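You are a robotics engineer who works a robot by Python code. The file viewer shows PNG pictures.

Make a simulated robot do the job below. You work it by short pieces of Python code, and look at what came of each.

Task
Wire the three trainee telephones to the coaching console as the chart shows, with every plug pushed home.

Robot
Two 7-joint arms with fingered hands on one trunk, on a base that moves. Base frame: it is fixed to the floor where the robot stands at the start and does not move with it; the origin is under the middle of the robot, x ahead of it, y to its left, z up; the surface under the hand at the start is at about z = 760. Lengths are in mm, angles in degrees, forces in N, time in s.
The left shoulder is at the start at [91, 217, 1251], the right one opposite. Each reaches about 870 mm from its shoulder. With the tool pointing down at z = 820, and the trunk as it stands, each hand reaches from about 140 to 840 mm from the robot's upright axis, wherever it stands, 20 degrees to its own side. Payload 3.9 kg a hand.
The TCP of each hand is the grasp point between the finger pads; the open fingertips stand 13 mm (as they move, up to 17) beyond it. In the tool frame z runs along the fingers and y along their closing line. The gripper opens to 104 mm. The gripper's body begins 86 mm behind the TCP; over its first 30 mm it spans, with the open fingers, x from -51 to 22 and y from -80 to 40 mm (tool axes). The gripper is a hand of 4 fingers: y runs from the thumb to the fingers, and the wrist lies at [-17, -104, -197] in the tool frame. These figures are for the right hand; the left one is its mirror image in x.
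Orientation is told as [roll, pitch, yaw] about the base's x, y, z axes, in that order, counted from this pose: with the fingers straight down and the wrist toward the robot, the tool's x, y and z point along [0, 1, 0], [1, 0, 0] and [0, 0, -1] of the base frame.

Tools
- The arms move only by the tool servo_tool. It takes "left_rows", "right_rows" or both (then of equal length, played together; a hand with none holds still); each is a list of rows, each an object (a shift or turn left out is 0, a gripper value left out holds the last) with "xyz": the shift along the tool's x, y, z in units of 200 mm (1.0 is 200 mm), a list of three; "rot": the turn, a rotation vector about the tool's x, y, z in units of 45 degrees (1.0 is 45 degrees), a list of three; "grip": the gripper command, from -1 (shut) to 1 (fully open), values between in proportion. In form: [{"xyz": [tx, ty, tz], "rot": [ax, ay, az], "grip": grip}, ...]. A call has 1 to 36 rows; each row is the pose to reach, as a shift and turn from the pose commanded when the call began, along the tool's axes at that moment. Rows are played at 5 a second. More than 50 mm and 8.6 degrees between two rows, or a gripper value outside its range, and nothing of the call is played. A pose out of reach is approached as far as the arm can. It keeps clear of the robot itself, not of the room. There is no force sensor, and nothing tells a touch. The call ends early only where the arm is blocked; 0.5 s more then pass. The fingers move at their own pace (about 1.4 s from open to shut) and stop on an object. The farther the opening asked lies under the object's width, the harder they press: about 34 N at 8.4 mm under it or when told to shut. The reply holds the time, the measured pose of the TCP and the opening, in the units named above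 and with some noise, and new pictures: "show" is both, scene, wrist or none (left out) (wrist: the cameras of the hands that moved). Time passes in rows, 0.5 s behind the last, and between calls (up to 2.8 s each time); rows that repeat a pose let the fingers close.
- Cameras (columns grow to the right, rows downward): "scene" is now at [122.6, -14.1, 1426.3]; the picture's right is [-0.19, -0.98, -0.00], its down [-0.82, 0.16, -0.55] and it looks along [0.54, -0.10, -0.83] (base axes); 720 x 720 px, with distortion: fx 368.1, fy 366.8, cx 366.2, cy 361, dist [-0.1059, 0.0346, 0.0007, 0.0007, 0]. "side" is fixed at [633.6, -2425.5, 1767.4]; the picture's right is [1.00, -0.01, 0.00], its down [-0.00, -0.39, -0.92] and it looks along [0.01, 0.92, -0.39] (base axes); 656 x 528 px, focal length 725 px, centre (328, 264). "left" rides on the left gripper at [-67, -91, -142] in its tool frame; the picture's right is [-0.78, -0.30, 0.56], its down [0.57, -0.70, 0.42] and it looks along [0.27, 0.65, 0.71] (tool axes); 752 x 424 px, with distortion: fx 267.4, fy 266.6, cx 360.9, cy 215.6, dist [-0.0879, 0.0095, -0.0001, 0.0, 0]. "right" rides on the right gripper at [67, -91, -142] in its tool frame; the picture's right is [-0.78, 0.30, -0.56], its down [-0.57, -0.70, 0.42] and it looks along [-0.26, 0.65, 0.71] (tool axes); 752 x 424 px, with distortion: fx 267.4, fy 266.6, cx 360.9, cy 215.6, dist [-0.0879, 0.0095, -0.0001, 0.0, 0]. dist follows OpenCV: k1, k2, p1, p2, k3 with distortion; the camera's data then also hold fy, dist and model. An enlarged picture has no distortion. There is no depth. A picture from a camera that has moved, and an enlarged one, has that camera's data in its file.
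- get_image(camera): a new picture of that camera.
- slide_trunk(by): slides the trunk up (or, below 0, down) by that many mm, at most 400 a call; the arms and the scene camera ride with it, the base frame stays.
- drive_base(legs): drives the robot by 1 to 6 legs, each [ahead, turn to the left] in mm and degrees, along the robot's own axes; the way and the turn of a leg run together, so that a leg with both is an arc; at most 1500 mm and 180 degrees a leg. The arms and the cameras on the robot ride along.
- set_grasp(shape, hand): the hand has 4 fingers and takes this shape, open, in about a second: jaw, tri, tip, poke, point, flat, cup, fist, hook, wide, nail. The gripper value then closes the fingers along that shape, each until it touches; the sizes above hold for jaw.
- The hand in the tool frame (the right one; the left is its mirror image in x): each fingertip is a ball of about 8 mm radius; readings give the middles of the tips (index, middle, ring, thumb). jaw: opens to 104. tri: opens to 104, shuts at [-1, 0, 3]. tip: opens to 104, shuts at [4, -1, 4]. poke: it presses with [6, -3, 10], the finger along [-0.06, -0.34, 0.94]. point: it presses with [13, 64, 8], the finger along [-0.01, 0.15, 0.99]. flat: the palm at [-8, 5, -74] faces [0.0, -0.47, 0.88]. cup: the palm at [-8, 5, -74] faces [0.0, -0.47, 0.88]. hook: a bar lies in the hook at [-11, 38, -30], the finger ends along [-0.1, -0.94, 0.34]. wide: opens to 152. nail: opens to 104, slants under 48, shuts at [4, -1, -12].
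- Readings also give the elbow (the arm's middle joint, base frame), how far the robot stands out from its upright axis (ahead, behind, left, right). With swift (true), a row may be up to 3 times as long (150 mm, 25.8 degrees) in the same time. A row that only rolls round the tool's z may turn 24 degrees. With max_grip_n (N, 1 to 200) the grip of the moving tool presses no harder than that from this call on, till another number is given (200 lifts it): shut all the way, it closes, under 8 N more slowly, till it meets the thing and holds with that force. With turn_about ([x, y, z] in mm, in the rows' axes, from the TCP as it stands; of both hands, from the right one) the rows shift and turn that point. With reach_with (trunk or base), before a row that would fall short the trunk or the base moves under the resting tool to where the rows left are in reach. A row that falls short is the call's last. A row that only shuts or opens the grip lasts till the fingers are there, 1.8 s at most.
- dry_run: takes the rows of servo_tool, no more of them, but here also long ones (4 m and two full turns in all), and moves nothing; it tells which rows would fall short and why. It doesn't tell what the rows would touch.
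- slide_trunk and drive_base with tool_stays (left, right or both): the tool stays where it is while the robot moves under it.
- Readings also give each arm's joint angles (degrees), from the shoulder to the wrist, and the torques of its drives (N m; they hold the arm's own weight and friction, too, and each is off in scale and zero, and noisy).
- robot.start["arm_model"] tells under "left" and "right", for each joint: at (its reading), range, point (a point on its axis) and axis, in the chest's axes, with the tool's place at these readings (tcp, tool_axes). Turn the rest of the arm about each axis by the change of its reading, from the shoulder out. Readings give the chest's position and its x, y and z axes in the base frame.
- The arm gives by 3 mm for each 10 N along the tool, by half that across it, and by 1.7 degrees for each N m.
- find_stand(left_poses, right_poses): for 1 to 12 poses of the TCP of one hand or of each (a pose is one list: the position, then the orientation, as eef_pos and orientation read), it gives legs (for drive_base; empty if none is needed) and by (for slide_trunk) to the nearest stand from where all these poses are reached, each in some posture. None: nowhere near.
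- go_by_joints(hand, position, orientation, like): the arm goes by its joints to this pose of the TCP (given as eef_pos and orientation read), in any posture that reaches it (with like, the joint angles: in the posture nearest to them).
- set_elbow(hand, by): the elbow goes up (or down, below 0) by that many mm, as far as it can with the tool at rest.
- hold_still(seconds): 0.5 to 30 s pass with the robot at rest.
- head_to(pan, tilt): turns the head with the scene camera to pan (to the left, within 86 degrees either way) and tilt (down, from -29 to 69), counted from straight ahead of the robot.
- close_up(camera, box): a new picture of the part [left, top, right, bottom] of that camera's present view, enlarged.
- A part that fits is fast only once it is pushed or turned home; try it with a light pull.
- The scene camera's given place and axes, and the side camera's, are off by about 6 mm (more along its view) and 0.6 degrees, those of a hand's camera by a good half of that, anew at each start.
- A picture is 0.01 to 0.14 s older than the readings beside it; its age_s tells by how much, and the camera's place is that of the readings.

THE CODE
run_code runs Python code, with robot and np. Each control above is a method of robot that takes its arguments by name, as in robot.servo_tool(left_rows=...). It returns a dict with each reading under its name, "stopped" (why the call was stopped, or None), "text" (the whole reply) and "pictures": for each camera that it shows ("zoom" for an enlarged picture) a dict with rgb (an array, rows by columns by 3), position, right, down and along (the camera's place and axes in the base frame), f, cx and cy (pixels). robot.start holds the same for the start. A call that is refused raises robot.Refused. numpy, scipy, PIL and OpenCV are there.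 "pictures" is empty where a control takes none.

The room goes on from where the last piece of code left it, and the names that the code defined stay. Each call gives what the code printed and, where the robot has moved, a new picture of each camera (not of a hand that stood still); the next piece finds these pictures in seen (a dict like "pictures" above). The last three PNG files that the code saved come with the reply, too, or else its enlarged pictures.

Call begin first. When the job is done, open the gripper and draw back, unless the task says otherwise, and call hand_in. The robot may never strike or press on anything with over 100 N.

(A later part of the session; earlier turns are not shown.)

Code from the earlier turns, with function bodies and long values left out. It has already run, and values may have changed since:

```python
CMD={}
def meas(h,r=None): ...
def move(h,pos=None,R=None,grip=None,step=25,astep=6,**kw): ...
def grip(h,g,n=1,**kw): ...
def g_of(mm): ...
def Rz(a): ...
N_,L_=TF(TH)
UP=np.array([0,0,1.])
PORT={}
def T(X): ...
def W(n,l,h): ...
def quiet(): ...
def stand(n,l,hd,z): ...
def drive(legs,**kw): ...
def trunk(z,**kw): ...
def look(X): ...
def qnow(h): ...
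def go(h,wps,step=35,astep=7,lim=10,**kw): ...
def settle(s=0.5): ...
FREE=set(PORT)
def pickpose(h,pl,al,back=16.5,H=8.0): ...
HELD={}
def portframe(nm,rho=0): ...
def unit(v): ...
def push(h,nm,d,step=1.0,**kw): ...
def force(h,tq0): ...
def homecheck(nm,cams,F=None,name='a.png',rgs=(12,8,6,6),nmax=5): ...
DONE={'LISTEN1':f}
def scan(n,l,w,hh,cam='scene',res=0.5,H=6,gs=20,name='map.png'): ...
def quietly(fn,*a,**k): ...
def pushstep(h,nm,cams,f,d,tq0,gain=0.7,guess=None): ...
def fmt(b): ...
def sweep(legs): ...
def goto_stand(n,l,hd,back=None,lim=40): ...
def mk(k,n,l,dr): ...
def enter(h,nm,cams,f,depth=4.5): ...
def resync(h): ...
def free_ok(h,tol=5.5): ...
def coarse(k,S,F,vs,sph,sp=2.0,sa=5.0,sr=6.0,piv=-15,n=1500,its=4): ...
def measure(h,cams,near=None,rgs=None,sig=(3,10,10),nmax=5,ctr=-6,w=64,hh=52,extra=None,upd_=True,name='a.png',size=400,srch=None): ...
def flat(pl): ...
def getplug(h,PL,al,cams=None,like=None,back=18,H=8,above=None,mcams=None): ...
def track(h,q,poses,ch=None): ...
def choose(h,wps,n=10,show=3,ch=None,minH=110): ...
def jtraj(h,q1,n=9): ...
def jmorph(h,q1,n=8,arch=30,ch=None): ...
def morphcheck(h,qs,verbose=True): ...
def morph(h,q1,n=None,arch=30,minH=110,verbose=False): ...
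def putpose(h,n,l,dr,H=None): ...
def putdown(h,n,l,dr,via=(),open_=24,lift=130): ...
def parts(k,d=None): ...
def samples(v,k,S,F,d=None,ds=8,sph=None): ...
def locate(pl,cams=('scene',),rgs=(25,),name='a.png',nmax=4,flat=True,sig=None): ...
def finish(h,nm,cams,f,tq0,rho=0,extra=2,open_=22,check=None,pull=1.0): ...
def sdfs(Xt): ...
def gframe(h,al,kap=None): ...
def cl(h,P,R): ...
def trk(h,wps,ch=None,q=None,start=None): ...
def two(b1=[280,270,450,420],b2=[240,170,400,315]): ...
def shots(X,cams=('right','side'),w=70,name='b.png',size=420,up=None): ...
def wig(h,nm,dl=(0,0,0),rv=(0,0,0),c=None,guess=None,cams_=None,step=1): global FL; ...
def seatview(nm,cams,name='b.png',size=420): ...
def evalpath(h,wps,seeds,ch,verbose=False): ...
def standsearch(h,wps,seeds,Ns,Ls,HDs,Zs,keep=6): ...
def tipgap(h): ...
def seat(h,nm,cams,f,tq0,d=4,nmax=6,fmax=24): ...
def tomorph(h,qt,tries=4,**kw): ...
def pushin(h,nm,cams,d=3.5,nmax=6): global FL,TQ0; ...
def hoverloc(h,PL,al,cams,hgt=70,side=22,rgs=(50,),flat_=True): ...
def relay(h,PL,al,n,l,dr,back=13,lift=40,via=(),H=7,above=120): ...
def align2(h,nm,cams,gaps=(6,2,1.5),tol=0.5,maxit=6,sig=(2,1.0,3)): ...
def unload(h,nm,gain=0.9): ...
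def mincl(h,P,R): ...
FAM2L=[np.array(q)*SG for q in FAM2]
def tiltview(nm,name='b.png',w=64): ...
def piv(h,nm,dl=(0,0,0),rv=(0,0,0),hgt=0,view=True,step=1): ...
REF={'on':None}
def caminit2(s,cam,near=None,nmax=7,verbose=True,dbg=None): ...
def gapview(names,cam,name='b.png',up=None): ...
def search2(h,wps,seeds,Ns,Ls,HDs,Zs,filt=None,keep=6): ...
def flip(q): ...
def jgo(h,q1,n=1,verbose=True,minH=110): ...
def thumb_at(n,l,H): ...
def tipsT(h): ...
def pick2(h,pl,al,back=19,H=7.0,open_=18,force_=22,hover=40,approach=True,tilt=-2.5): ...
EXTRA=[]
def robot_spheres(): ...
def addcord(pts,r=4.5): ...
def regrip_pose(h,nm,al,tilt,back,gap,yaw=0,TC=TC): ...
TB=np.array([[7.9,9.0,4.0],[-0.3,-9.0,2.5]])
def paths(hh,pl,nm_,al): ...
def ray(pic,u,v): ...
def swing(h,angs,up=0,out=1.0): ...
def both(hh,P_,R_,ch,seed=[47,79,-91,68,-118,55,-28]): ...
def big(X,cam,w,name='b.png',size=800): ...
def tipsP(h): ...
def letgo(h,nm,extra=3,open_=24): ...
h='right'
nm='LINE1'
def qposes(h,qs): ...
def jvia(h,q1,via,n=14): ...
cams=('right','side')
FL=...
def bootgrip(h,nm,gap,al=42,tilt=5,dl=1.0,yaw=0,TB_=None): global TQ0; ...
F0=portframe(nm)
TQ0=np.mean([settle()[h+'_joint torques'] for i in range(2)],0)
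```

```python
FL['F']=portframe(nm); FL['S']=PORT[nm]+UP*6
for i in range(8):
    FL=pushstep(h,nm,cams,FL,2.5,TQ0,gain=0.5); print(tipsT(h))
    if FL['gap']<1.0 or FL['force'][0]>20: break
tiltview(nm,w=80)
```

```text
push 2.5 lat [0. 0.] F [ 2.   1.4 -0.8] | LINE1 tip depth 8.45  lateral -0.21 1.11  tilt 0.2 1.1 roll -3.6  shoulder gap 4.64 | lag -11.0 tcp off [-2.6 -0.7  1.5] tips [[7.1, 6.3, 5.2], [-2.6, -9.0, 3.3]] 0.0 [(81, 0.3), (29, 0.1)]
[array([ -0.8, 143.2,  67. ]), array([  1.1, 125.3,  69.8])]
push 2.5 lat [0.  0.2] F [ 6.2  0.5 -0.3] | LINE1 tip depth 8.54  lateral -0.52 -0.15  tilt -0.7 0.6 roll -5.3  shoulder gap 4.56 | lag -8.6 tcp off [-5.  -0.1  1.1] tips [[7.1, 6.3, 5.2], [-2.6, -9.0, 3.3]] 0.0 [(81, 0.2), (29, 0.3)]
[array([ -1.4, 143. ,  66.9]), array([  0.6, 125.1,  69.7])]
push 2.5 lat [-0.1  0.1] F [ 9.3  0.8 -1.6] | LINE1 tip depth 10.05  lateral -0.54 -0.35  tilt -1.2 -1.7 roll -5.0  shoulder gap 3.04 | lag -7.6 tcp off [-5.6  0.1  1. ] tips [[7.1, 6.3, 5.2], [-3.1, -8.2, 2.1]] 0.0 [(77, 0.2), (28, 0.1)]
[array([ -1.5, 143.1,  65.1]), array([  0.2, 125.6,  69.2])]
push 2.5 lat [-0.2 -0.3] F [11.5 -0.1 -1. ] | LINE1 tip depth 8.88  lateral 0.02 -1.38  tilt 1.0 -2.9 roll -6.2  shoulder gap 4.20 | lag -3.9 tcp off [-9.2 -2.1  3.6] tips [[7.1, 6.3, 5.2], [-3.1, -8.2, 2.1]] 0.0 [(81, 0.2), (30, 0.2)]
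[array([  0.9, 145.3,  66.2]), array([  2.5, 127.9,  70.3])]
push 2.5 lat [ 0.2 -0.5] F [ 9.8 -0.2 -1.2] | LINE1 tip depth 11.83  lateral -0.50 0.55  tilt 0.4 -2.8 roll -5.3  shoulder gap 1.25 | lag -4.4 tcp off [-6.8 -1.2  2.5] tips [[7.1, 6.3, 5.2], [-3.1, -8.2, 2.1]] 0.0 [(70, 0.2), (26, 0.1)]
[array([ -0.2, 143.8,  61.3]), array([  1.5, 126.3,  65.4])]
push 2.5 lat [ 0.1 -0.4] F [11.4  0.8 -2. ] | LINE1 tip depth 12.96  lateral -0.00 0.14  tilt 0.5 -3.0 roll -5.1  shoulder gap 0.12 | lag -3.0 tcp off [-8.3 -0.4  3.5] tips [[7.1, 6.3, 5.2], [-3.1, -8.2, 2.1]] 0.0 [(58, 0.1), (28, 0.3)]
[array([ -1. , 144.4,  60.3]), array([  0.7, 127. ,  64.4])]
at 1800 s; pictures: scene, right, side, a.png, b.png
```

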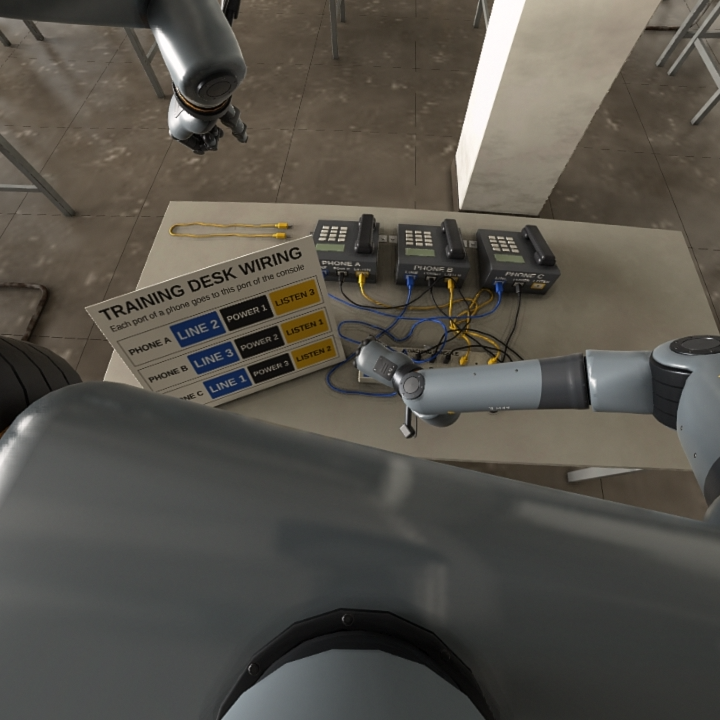

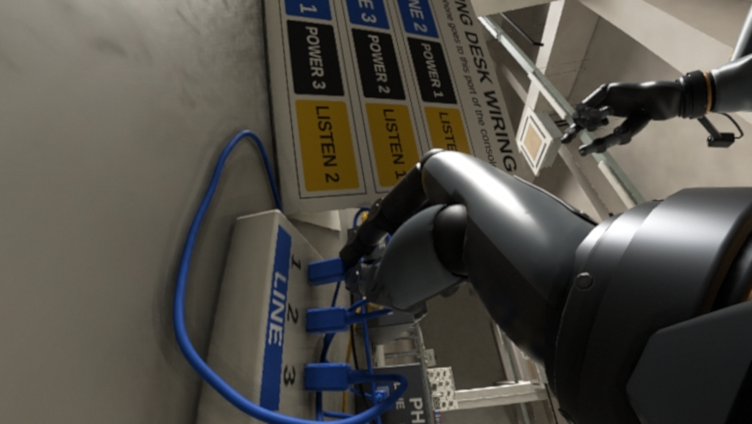

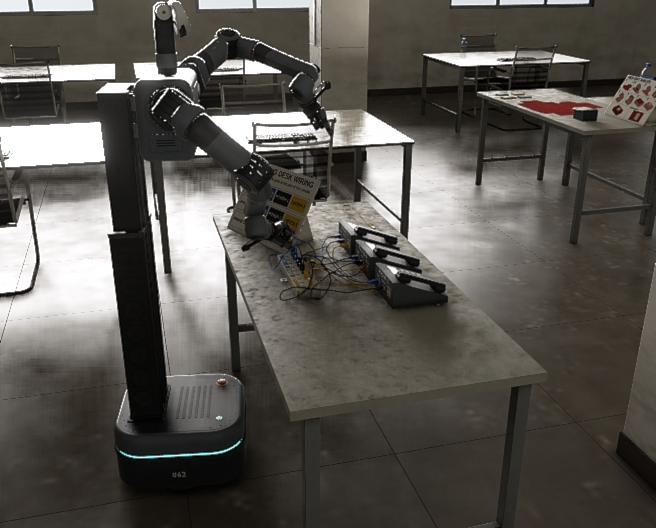

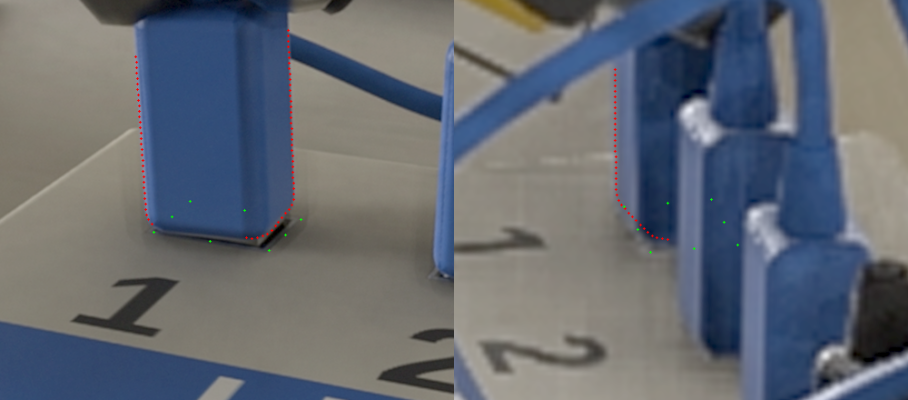

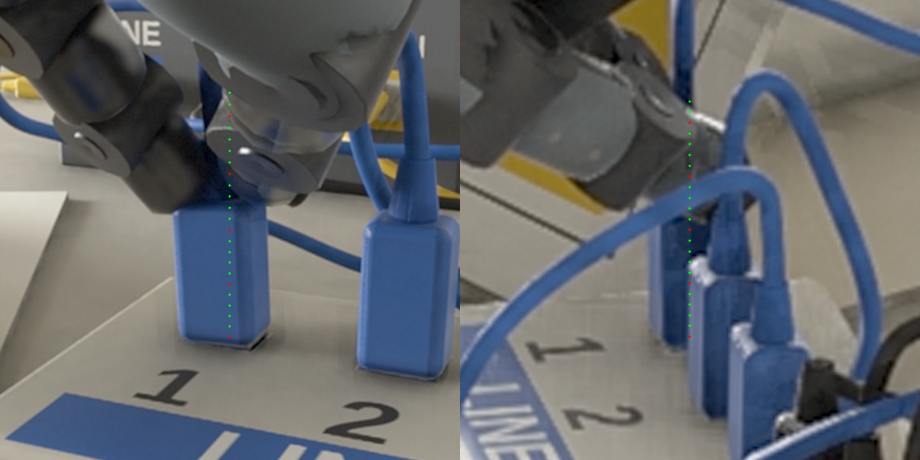

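```python
move(h,CMD[h][0]-L_*2.2-UP*2,CMD[h][1],step=1); settle(); print((F0.T@force(h,TQ0)).round(1))
push(h,nm,-8,step=1.5); settle(); unload(h,nm); push(h,nm,-2); print((F0.T@force(h,TQ0)).round(1))
grip(h,g_of(16),3,max_grip_n=22); HELD[h]=None; p,R=CMD[h]
move(h,p+UP*6+L_*1,R,step=3); move(h,p-N_*24+UP*18+L_*3,R,step=6); settle()
DONE[nm]=None; g=homecheck(nm,('right','side'),name=None); DONE[nm]=dict(S=g['S'],F=g['F'])
gapview(['LINE1','LINE2','LINE3'],'right')
```

```text
[17.1 -0.4 -1.9]
unloaded [ 3.  -0.8  0.3]
[-0.9 -2.   0.3]
LINE1 tip depth 12.18  lateral 0.08 -0.49  tilt 1.1 0.1 roll -5.4  shoulder gap 0.92
[(97, 0.2), (61, 0.1)]
at 1809 s; pictures: scene, right, side, b.png
```

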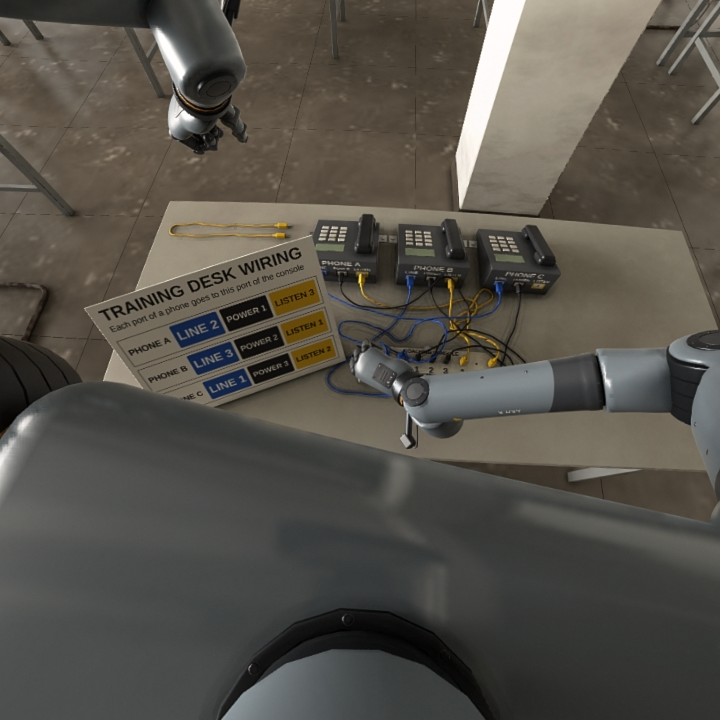

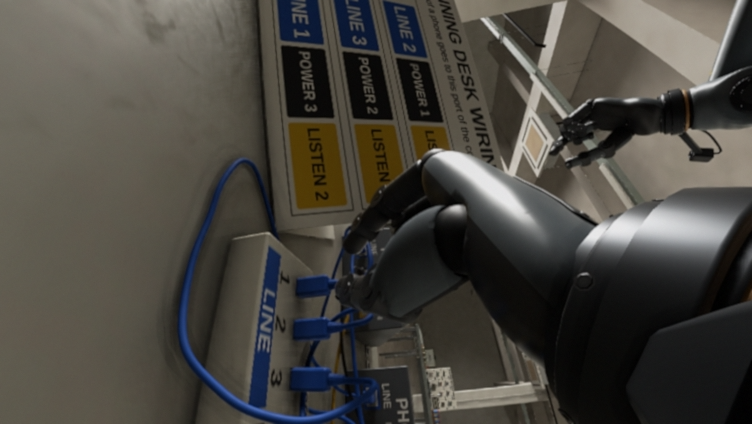

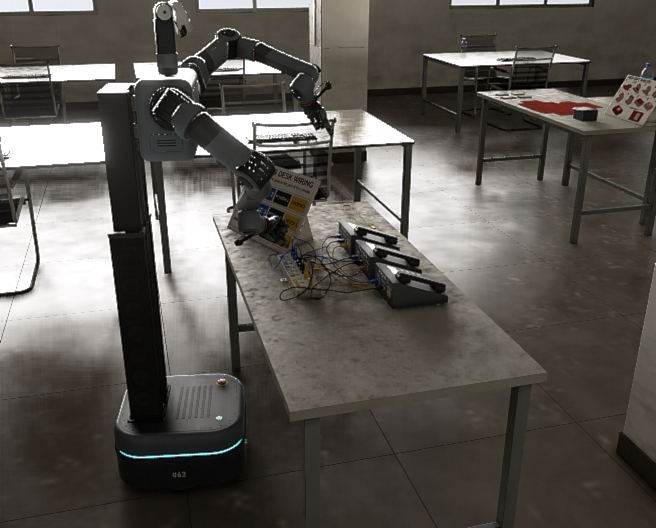

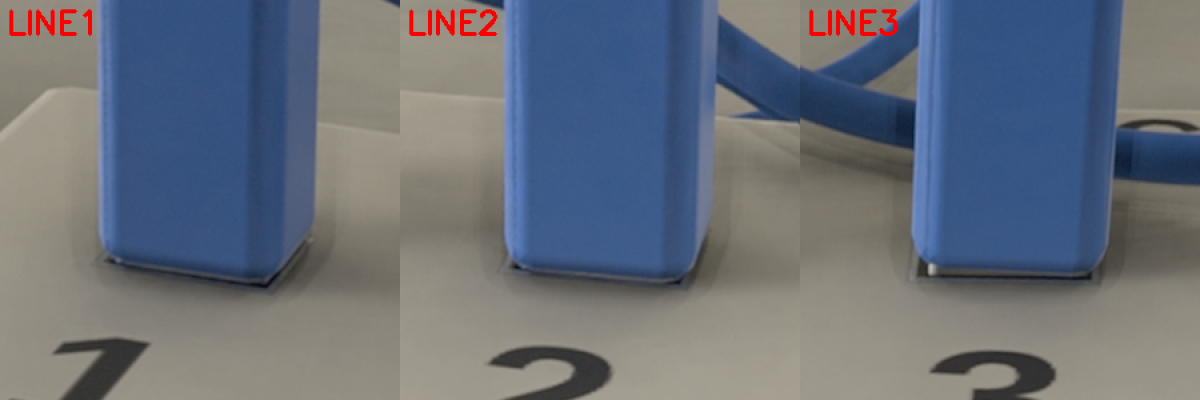

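```python
nm='LINE3'; keepD=DONE.pop(nm); FREE.discard(nm)
P_,R_,tc=regrip_pose(h,nm,42,5,30.5,0.5,TC=TB); P_=P_-N_*1.5
print(cl(h,P_,R_),cl(h,P_+UP*20,R_)); grip(h,g_of(14),3,max_grip_n=22)
p,R=CMD[h]; w_=[(p+UP*45,R),(P_+UP*65-N_*12,R_),(P_+UP*30,R_),(P_,R_)]; trk(h,w_)
r=go(h,w_[:2],step=12,lim=3)
if r is not None: r=go(h,w_[2:],step=5,lim=-6); settle()
print(tipsT(h),(meas(h)[0]-P_).round(1)); tiltview(nm,w=90)
```

```text
{'console': 28, 'plugs': 0} {'console': 48, 'plugs': 18}
[-25. 136. 129.] q [  58.   36. -106.  112.  146.   45. -117.] m 18 clr 173 body 118 other 306
[-13.  68. 133.] q [  58.   48. -107.  116.  138.   39. -111.] m 20 clr 188 body 124 other 306
[-1. 68. 98.] q [  54.   44. -106.  108.  133.   37. -107.] m 28 clr 154 body 141 other 306
[-1. 68. 68.] q [  51.   40. -106.  102.  127.   36. -104.] m 37 clr 128 body 149 other 307
[array([ 1.3, 85. , 67. ]), array([-0.8, 53.7, 63.9])] [1.6 0.8 2.9]
at 1816 s; pictures: scene, right, side, b.png
```

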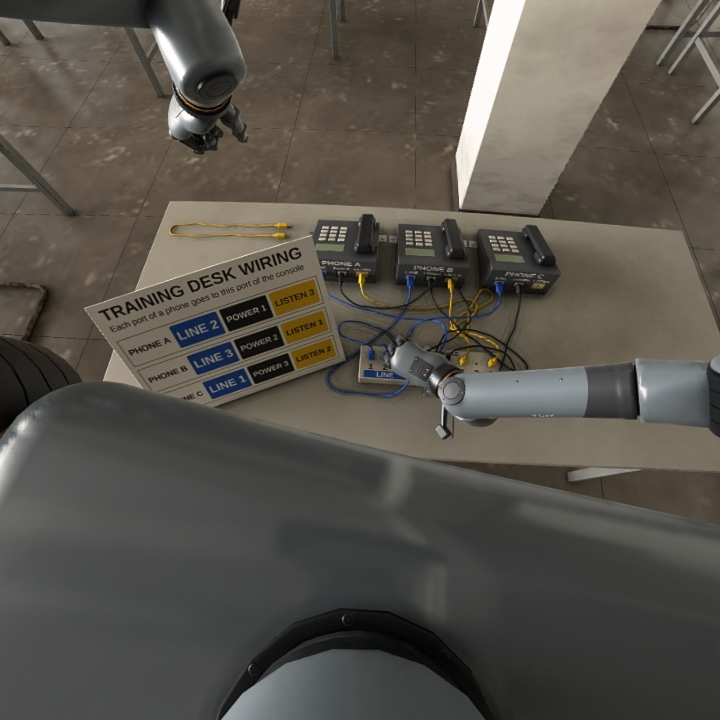

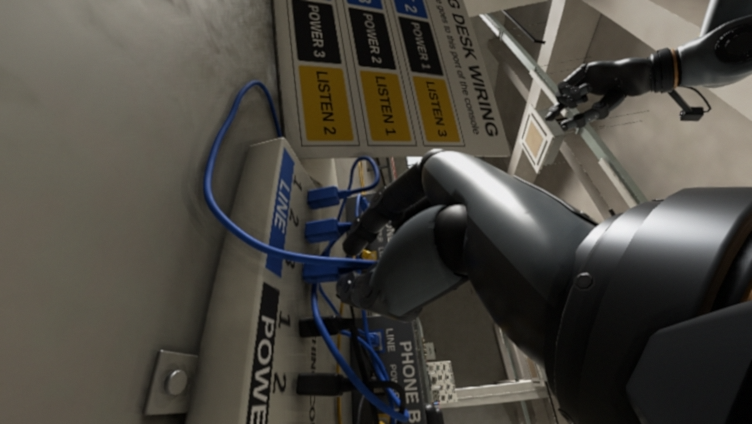

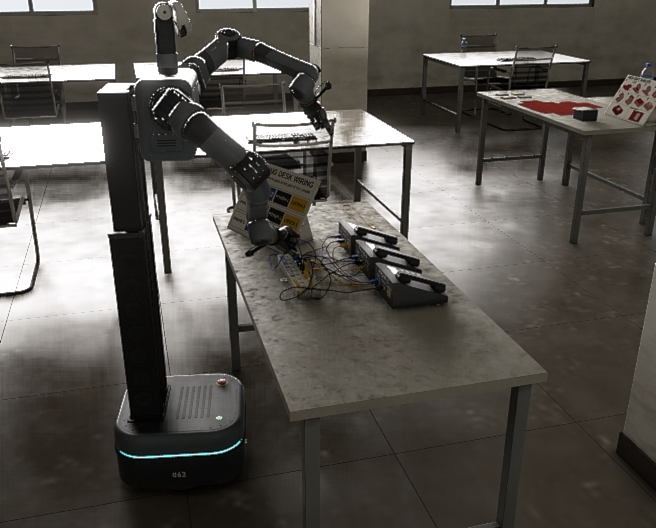

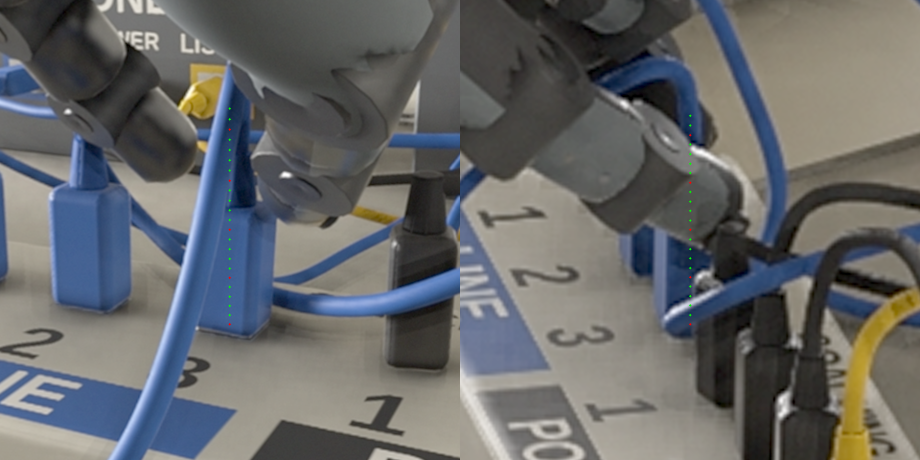

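```python
move(h,CMD[h][0]+L_*0.5-UP*0.5-N_*0.5,CMD[h][1],step=1); grip(h,-1,3,max_grip_n=10); settle(); print(tipsT(h),tipgap(h))
TQ0=np.mean([settle()[h+'_joint torques'] for i in range(2)],0); F0=portframe(nm)
for i in range(5):
    push(h,nm,3 if i<3 else 2); settle(); Fo=F0.T@force(h,TQ0); print(Fo.round(1),tipsT(h))
    if Fo[0]>13: break
tiltview(nm,'c.png',w=90)
push(h,nm,-7,step=1.5); settle(); unload(h,nm); push(h,nm,-2); grip(h,g_of(14),3,max_grip_n=22); p,R=CMD[h]
move(h,p+UP*10,R,step=3); move(h,p+UP*45-N_*8,R,step=6); r=go(h,[(p+UP*55-N_*30+L_*50,R)],step=10,lim=3); settle(); DONE[nm]=keepD
gapview(['LINE1','LINE2','LINE3','POWER1'],'right')
```

```text
[array([-1. , 77.9, 64.6]), array([-0.8, 60.7, 65.7])] 1.275416058665563
[ 4.7 -1.1 -0.8] [array([-1.7, 80.3, 63.4]), array([-0.5, 61.8, 64.9])]
[ 9.2 -1.5  0.1] [array([-0.6, 80.1, 63.2]), array([ 0.9, 63. , 65.6])]
[15.  -2.4  1. ] [array([-0.9, 80.9, 62.2]), array([ 2.1, 62.8, 64.5])]
unloaded [ 3.2 -3.6  1.2]
at 1834 s; pictures: scene, right, side, c.png, b.png
```

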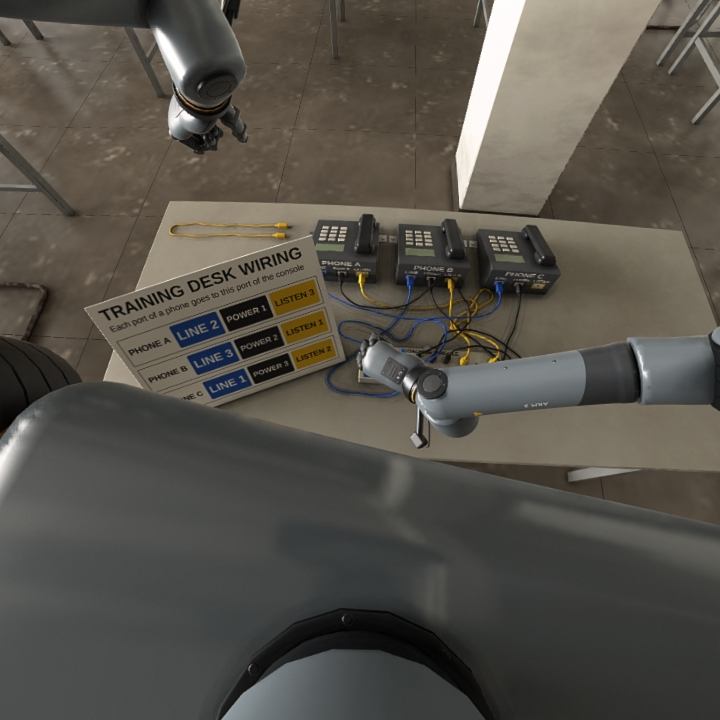

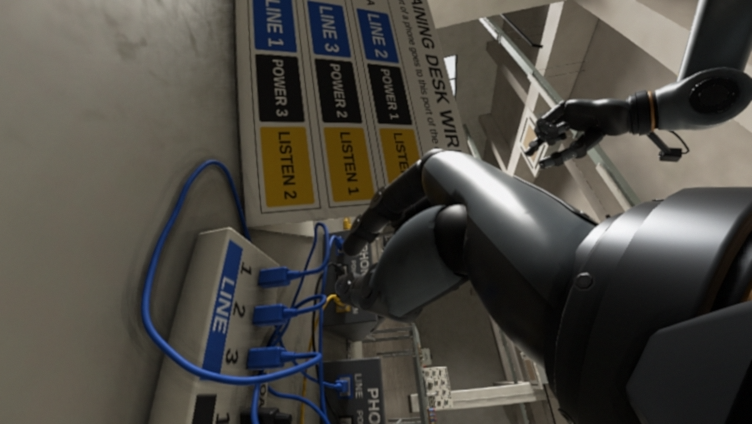

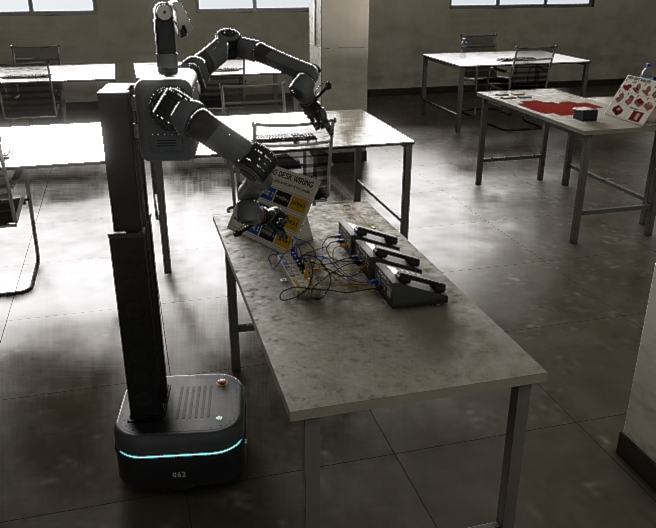

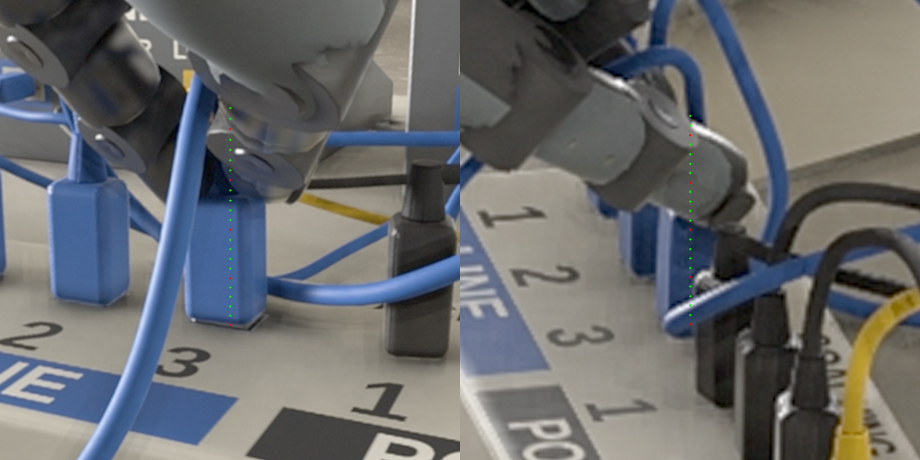

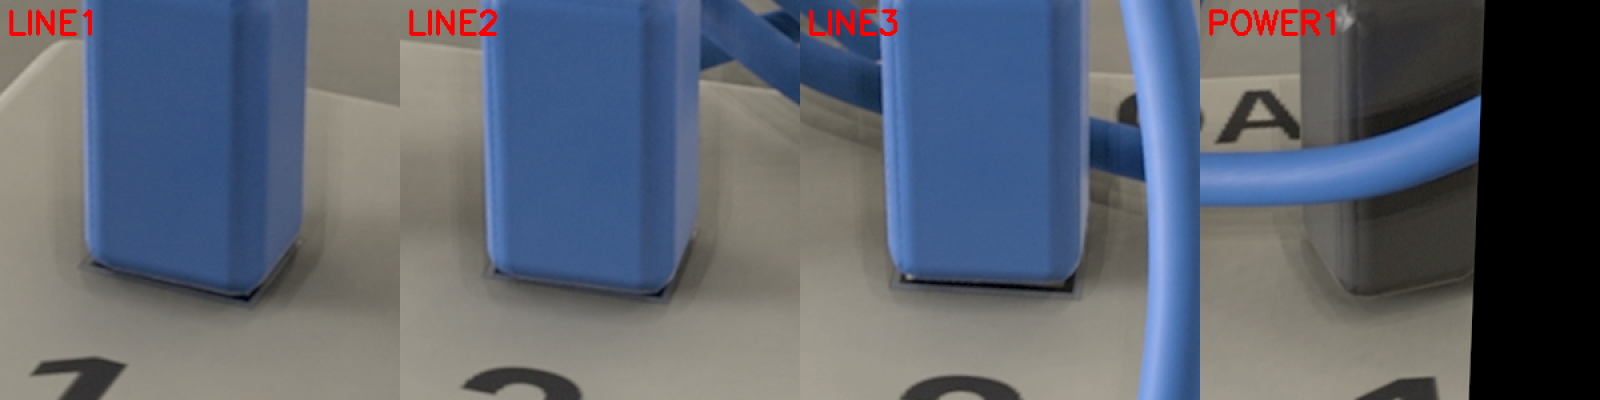

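```python
import inspect
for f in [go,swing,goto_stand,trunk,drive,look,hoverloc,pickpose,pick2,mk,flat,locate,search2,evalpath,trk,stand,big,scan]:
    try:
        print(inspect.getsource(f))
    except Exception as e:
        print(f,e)
quiet()
```

```text
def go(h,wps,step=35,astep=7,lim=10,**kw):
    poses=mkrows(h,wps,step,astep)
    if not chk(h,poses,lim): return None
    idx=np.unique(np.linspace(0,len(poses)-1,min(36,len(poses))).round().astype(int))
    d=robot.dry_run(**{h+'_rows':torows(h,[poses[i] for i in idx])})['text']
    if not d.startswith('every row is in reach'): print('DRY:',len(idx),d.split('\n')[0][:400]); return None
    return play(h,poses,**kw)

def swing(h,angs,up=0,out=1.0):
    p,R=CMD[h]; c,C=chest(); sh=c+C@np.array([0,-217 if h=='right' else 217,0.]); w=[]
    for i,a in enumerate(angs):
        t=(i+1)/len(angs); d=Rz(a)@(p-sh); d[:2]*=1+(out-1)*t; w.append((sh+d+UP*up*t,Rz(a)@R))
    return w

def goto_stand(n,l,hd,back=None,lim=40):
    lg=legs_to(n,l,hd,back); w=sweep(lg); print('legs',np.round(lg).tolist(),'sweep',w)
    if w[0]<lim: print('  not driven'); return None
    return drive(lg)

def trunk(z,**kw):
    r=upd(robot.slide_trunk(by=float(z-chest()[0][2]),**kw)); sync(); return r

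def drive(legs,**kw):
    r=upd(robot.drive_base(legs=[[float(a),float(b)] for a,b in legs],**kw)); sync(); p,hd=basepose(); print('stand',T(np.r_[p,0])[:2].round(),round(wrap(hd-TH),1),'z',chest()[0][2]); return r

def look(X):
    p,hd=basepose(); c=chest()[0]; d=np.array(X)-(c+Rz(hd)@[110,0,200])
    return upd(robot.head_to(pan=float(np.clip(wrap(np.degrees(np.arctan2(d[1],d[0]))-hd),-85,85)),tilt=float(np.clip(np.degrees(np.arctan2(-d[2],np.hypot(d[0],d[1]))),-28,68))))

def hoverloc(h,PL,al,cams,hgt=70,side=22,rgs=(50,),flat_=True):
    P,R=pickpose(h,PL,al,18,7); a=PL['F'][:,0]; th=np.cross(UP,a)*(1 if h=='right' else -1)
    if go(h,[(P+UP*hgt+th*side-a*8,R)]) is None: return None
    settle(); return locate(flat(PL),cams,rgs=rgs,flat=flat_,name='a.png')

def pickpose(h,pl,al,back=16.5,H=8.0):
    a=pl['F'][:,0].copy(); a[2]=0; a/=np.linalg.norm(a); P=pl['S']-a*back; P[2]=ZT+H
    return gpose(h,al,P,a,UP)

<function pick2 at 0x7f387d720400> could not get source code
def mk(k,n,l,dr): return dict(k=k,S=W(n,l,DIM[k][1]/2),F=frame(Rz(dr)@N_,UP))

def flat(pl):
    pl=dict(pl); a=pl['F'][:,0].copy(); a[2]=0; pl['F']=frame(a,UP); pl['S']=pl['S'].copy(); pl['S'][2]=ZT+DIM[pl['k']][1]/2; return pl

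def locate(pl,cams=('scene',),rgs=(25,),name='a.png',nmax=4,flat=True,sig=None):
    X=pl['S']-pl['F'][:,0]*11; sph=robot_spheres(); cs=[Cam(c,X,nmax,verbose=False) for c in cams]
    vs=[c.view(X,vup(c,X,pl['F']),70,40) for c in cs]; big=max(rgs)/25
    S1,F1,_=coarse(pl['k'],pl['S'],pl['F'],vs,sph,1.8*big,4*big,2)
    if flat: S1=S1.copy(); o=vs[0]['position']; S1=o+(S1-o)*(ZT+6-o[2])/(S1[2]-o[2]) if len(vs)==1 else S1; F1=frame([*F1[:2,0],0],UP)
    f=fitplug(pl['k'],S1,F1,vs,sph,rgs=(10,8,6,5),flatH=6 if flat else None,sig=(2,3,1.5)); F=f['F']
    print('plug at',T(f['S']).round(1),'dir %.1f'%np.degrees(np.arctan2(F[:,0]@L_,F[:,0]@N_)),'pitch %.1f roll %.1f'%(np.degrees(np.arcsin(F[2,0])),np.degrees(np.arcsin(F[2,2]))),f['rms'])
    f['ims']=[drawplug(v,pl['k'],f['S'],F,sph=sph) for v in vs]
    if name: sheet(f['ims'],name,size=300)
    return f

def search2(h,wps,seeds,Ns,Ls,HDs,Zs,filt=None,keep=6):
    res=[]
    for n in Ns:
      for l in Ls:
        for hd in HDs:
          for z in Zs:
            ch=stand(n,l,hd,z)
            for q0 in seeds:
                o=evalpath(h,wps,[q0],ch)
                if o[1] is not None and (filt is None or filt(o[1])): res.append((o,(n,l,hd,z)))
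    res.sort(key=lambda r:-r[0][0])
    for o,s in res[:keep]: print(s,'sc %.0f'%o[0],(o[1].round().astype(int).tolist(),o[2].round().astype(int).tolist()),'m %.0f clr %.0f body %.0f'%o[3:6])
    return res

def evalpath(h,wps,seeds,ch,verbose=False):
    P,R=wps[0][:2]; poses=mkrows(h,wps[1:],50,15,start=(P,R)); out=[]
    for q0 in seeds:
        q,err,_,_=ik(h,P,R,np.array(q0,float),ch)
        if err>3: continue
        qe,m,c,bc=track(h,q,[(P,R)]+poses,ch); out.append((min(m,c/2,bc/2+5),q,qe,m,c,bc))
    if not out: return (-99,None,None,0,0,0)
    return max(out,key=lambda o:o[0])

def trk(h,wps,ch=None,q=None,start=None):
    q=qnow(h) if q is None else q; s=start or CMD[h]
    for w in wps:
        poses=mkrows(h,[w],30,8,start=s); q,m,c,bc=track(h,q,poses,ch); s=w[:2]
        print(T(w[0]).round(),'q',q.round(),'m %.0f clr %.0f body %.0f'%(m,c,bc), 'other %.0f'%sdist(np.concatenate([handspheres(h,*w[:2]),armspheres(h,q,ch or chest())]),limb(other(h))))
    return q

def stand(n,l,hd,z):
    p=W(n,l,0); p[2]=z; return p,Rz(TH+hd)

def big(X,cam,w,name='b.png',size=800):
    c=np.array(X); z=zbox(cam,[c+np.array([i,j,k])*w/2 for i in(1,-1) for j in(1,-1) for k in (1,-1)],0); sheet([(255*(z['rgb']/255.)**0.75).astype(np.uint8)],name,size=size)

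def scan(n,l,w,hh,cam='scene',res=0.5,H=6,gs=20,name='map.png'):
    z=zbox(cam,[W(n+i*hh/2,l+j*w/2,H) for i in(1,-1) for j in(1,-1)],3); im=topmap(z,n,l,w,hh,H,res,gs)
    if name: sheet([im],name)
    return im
at 1834 s; pictures: n.png
```

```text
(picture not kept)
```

```python
print(FREE, EXTRA.keys() if hasattr(EXTRA,'keys') else len(EXTRA), HELD.keys())
quiet()
```

```text
{'LISTEN2', 'CLISTEN'} 68 dict_keys(['right', 'left'])
at 1834 s; pictures: n.png
```

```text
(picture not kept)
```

```python
quiet()
```

```text
at 1834 s; pictures: n.png
```

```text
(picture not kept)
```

```python
EXTRA.clear()
h='right'
p,R=CMD[h]
print(T(p).round(),qnow(h).round())
w=[(p+UP*70-N_*20,R),(p+UP*140-N_*40,R)]
trk(h,w)
r=go(h,w,step=20)
w=swing('right',(-15,-30,-45,-60,-70),up=100,out=1.25)
trk(h,w)
r=go(h,w)
print(T(meas(h)[0]).round(),qnow(h).round())
look(W(350,500,0))
scan(330,520,560,420,res=0.6)
```

```text
[-30. 121. 123.] [  57.   39. -106.  113.  143.   44. -116.]
[-50. 121. 193.] q [  64.   45. -106.  127.  153.   49. -122.] m 11 clr 212 body 87 other 303
[-70. 121. 263.] q [  72.   50. -103.  139.  163.   53. -125.] m 1 clr 280 body 56 other 262
[-10.  15. 283.] q [  78.   65. -106.  140.  163.   53. -117.] m -20 clr 323 body 65 other 304
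[  21. -109.  303.] q [  88.   80. -116.  140.  163.   50. -107.] m -26 clr 326 body 111 other 303
[  17. -242.  323.] q [ 102.   96. -132.  137.  163.   44. -104.] m -31 clr 340 body 159 other 301
[ -23. -375.  343.] q [ 102.  119. -130.  132.  163.   33. -118.] m -109 clr 378 body 210 other 301
[ -65. -463.  363.] q [  63.  125.  -92.  129.  163.   30. -109.] m -127 clr 418 body 268 other 306
DRY: 20 right hand would fall short: row 14, 15, 16, 17, 18, 19, 20 (row 14: joint 3, 5 at its end (1 is at the shoulder); short by 20.0 mm and 2.0 degrees; another posture of the arm reaches the last pose; with reach_with the robot looks for a place from which the rows are in reach)
[-71. 121. 265.] [  72.   50. -104.  140.  163.   54. -125.]
at 1837 s; pictures: scene, right, side, map.png
```

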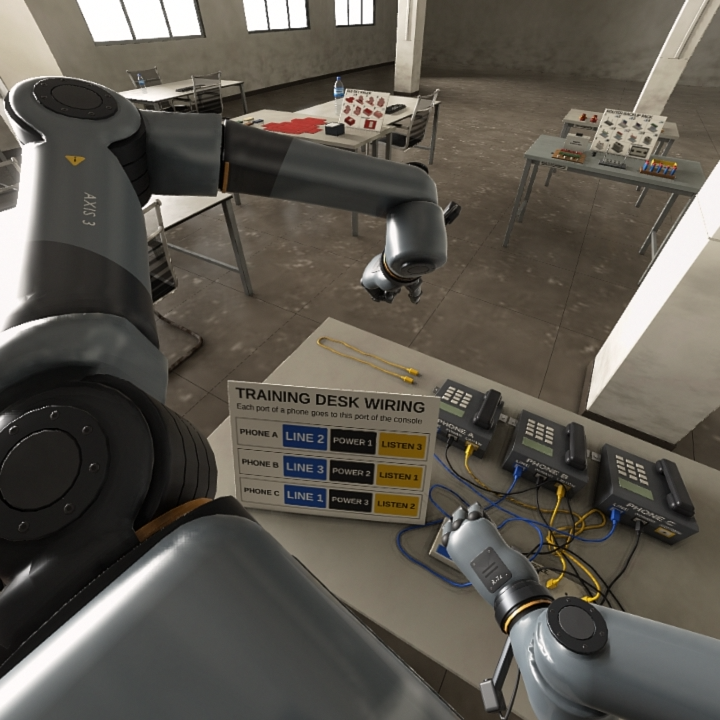

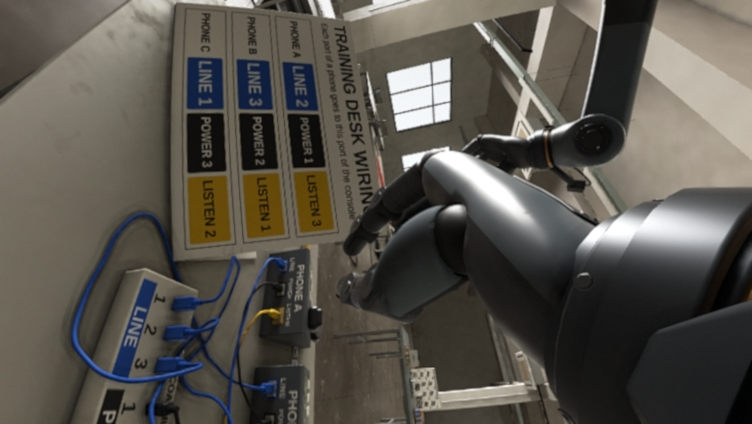

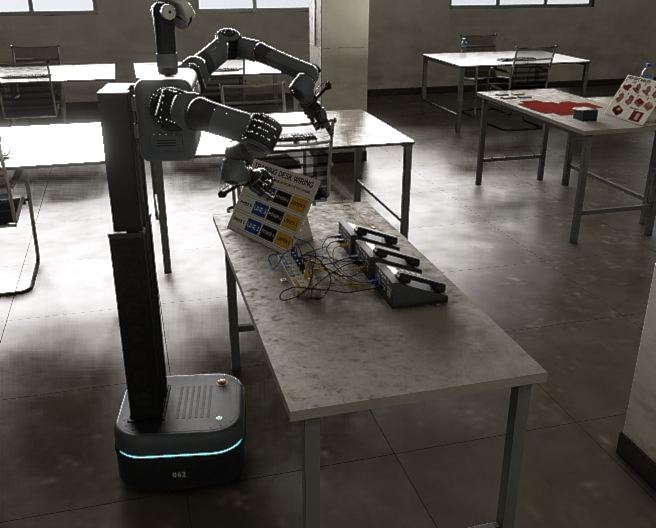

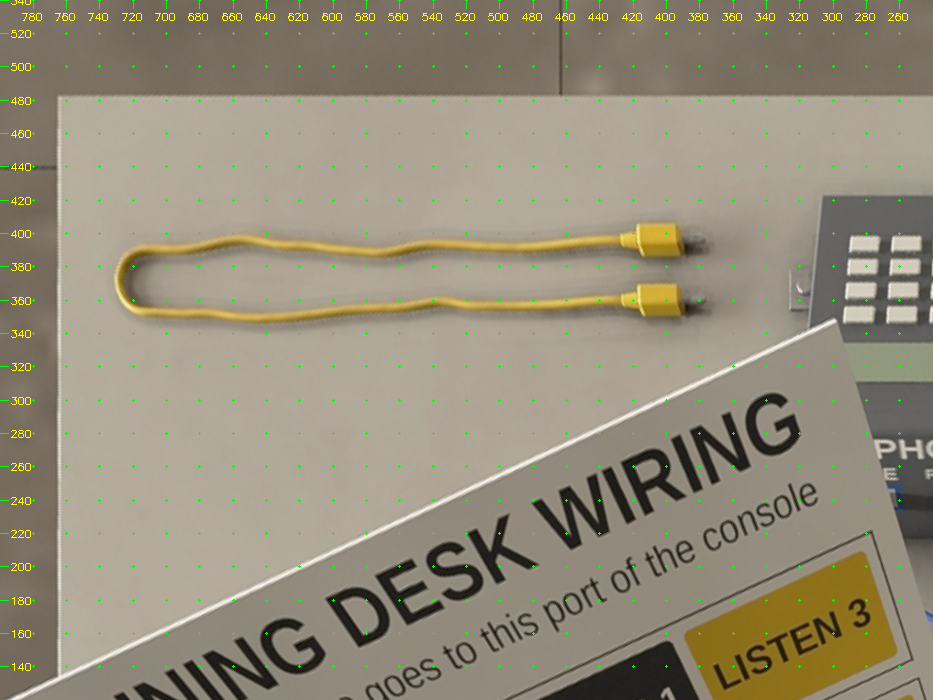

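```python
p,R=CMD[h]
w=[(W(-20,60,215),Rz(-12)@R),(W(30,-60,215),Rz(-28)@R),(W(30,-200,230),Rz(-45)@R),(W(-20,-350,260),Rz(-60)@R),(W(-100,-470,300),Rz(-72)@R)]
trk(h,w)
print([cl(h,*x) for x in w])
quiet()
```

```text
[-20.  60. 215.] q [  65.   53. -104.  131.  157.   55. -119.] m 3 clr 270 body 64 other 305
[ 30. -60. 215.] q [  65.   65. -103.  128.  158.   54. -112.] m 6 clr 254 body 105 other 305
[  30. -200.  230.] q [  64.   80. -103.  128.  160.   54. -105.] m 4 clr 257 body 147 other 305
[ -20. -350.  260.] q [  64.  100. -105.  129.  160.   48.  -97.] m 4 clr 284 body 188 other 306
[-100. -470.  300.] q [  63.  119. -106.  128.  158.   38.  -91.] m 5 clr 336 body 242 other 306
[{}, {}, {}, {}, {}]
at 1837 s; pictures: n.png
```

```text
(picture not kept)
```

```python
qs=jmorph('right',np.array([68,85,-105,108,135,35,-105.]),n=8,arch=20)
print(morphcheck('right',qs))
print(FAM2L, qnow('left').round())
PL=mk('LISTEN',360,390,-90)
for al in (50,60,70):
    P,R=pickpose('left',PL,al,18,7)
    print(al,cl('left',P,R))
    for z in (1200,1260,1320):
        ch=stand(-438,136,-9.9,z)
        o=evalpath('left',[(P+UP*100,R),(P,R)],[qnow('left')],ch)
        print(z,None if o[1] is None else (o[1].round(),o[2].round(),np.round(o[3:6])))
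quiet()
```

```text
[  73.   62. -105.  140.  159.   52. -123.] [-28.  47. 269.] [-43. -16.  70.] [197. 261.  54. 259.]
[  73.   71. -106.  140.  156.   49. -120.] [ -0. -22. 277.] [-46. -15.  64.] [197. 305.  86. 262.]
[  72.   79. -106.  140.  152.   47. -118.] [ 14. -75. 287.] [-48. -16.  60.] [201. 305. 113. 270.]
[  71.   85. -106.  139.  149.   45. -115.] [  27. -119.  294.] [-51. -16.  58.] [210. 305. 134. 280.]
[  70.   88. -105.  134.  145.   42. -113.] [  51. -179.  295.] [-54. -14.  55.] [216. 305. 151. 279.]
[  70.   89. -105.  127.  142.   40. -110.] [  76. -238.  292.] [-57. -13.  53.] [217. 305. 185. 270.]
[  69.   88. -105.  118.  138.   37. -108.] [ 100. -298.  288.] [-61. -10.  51.] [193. 305. 224. 261.]
[  68.   85. -105.  108.  135.   35. -105.] [ 124. -358.  283.] [-64.  -7.  49.] [174. 305. 267. 252.]
[174. 261.  54. 252.]
[array([  60,   20,  -80,   60, -120,   60,    0]), array([  67,   24,  -93,   78, -150,   41,   55])] [ 103.   86. -109.  105. -113.   74.  -32.]
50 {'table': -1}
1200 None
1260 None
1320 None
60 {'table': 9}
1200 None
1260 None
1320 None
70 {'table': 10}
1200 (array([  58.,   57.,  -68.,   37.,  -77.,   39., -162.]), array([  55.,   36.,  -64.,    5.,  -62.,   34., -171.]), array([-100.,  -40.,  202.]))
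1260 None
1320 None
at 1837 s; pictures: n.png
```

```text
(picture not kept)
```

```python
r=go('right',qposes('right',qs))
print(T(meas('right')[0]).round(),qnow('right').round())
P,R=pickpose('left',PL,60,18,7)
import time; t0=time.time()
res=search2('left',[(P+UP*100,R),(P,R)],[qnow('left'),np.array([94,15,-103,76,-124,53,-36.])],(-440,-380,-320),(0,150,300,450),(-40,-20,0,20),(1150,1220,1290),keep=14)
print(time.time()-t0)
quiet()
```

```text
[ 124. -357.  283.] [  71.   85. -108.  108.  136.   35. -104.]
(-440, 450, -40, 1220) sc 36 ([58, 83, -88, 69, -91, 23, -104], [49, 69, -88, 54, -85, 14, -111]) m 39 clr 72 body 267
(-440, 450, -40, 1220) sc 36 ([56, 83, -86, 69, -92, 23, -104], [48, 69, -86, 54, -86, 15, -111]) m 39 clr 72 body 267
(-320, 300, -20, 1150) sc 35 ([69, 91, -90, 95, -97, 28, -106], [62, 81, -94, 86, -107, 19, -97]) m 49 clr 69 body 279
(-380, 450, -20, 1220) sc 35 ([71, 58, -91, 68, -106, 31, -93], [63, 47, -92, 53, -106, 22, -96]) m 38 clr 69 body 228
(-380, 450, -20, 1220) sc 35 ([72, 58, -93, 68, -105, 30, -92], [64, 47, -94, 53, -105, 21, -96]) m 38 clr 69 body 229
(-320, 300, -20, 1290) sc 34 ([56, 76, -90, 81, -111, 17, -95], [51, 61, -96, 62, -110, 6, -95]) m 47 clr 69 body 253
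(-320, 300, -20, 1220) sc 34 ([61, 84, -89, 89, -104, 22, -100], [54, 72, -91, 76, -113, 14, -93]) m 51 clr 69 body 271
(-320, 300, -20, 1290) sc 34 ([60, 76, -95, 80, -111, 15, -93], [54, 61, -99, 62, -113, 6, -90]) m 47 clr 68 body 252
(-320, 300, -20, 1220) sc 34 ([67, 84, -96, 89, -103, 20, -99], [59, 72, -97, 76, -114, 12, -89]) m 50 clr 68 body 270
(-380, 450, -40, 1290) sc 34 ([53, 81, -89, 78, -120, 21, -73], [47, 66, -89, 60, -127, 13, -68]) m 37 clr 68 body 260
(-380, 450, -40, 1220) sc 34 ([60, 90, -90, 86, -112, 25, -80], [53, 77, -91, 74, -124, 19, -69]) m 40 clr 68 body 277
(-380, 450, -40, 1290) sc 34 ([50, 81, -85, 78, -120, 22, -75], [45, 66, -86, 60, -127, 14, -70]) m 37 clr 68 body 261
(-380, 450, -40, 1220) sc 34 ([57, 90, -86, 86, -112, 26, -81], [50, 77, -88, 74, -124, 19, -71]) m 40 clr 68 body 278
(-380, 450, -40, 1150) sc 34 ([63, 97, -85, 92, -104, 32, -89], [56, 86, -89, 83, -116, 24, -77]) m 48 clr 68 body 285
26.139339685440063
at 1842 s; pictures: scene, right, side, n.png
```

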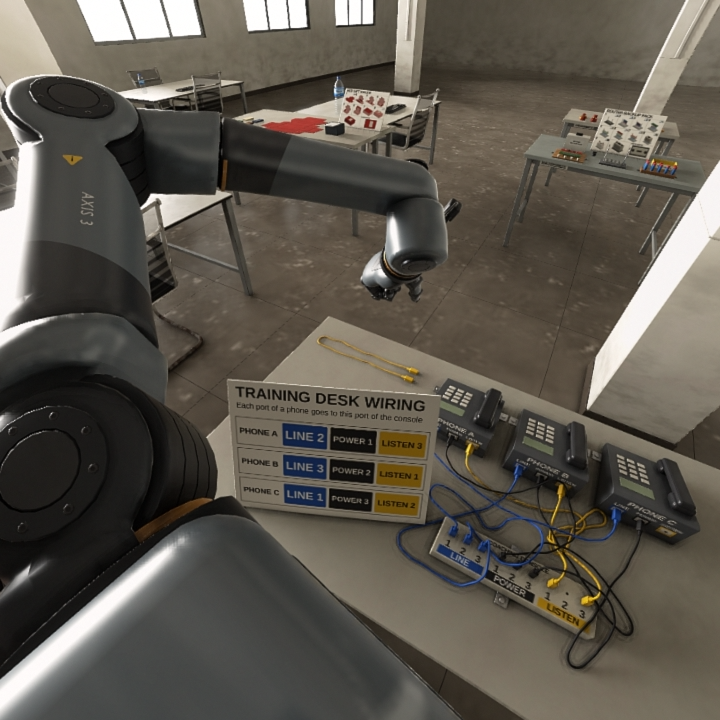

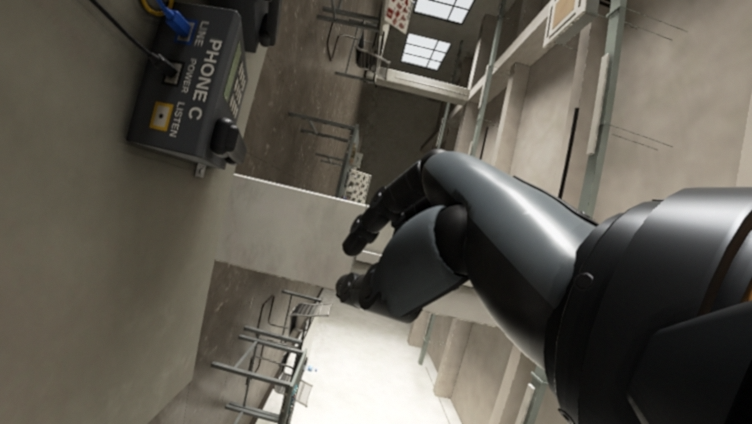

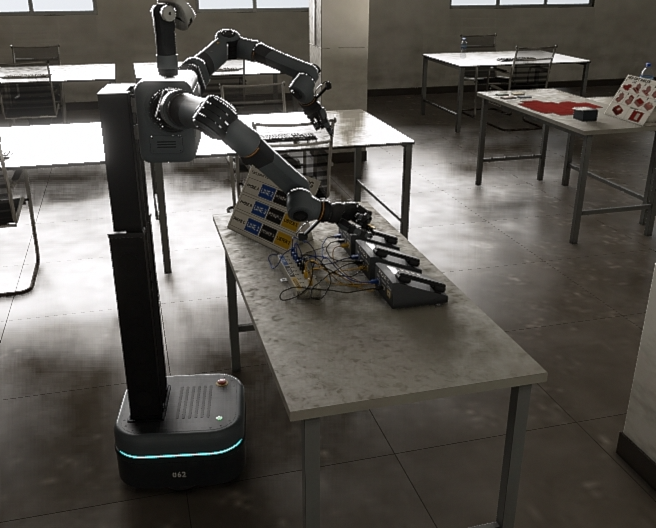

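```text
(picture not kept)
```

```python
w=swing('right',(-10,-20),up=130,out=0.95)
trk('right',w)
res=search2('left',[(P+UP*100,R),(P,R)],[qnow('left')],(-350,-320),(180,230,280),(-25,-15,-5),(1230,1280),keep=14)
quiet()
```

```text
[  53. -447.  348.] q [  76.  105. -109.  117.  141.   30. -107.] m 23 clr 329 body 282 other 304
[ -31. -521.  413.] q [  78.  125. -105.  121.  152.   20. -117.] m 12 clr 393 body 278 other 304
(-350, 280, -15, 1230) sc 37 ([60, 74, -87, 76, -91, 22, -119], [51, 61, -86, 60, -84, 14, -130]) m 42 clr 75 body 253
(-350, 280, -25, 1230) sc 37 ([52, 89, -86, 83, -88, 17, -117], [44, 75, -86, 69, -82, 8, -126]) m 46 clr 75 body 277
(-320, 280, -5, 1230) sc 36 ([68, 62, -90, 74, -96, 25, -114], [58, 51, -90, 59, -91, 16, -124]) m 44 clr 72 body 234
(-320, 280, -15, 1230) sc 36 ([63, 78, -90, 84, -99, 21, -108], [55, 66, -93, 69, -99, 12, -109]) m 54 clr 71 body 261
(-320, 280, -25, 1230) sc 34 ([54, 93, -89, 90, -99, 16, -104], [48, 79, -90, 77, -111, 9, -94]) m 53 clr 69 body 281
(-320, 280, -25, 1280) sc 34 ([53, 86, -91, 84, -106, 12, -98], [47, 71, -94, 68, -112, 4, -92]) m 52 clr 69 body 270
(-320, 230, -15, 1230) sc 34 ([53, 82, -83, 82, -86, 19, -126], [44, 69, -81, 68, -79, 11, -138]) m 34 clr 78 body 267
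(-320, 280, -5, 1280) sc 32 ([63, 57, -91, 68, -95, 20, -117], [51, 43, -85, 48, -82, 13, -140]) m 32 clr 69 body 211
(-320, 230, -25, 1230) sc 29 ([37, 96, -75, 88, -77, 13, -130], [27, 81, -72, 74, -72, 6, -143]) m 29 clr 80 body 288
(-320, 230, -5, 1230) sc 24 ([61, 67, -84, 73, -87, 24, -129], [51, 54, -82, 58, -80, 17, -143]) m 29 clr 48 body 239
(-350, 230, -15, 1230) sc 23 ([50, 77, -76, 74, -81, 23, -134], [41, 64, -73, 59, -74, 16, -149]) m 23 clr 48 body 256
(-350, 230, -25, 1230) sc 21 ([32, 91, -66, 81, -74, 17, -137], [24, 76, -63, 67, -68, 12, -151]) m 21 clr 68 body 281
(-350, 280, -5, 1230) sc 19 ([65, 57, -86, 65, -89, 26, -125], [55, 45, -83, 49, -82, 19, -140]) m 32 clr 38 body 220
(-320, 180, -15, 1230) sc 14 ([36, 84, -64, 79, -77, 22, -143], [29, 69, -62, 64, -71, 16, -158]) m 14 clr 45 body 268
at 1842 s; pictures: n.png
```

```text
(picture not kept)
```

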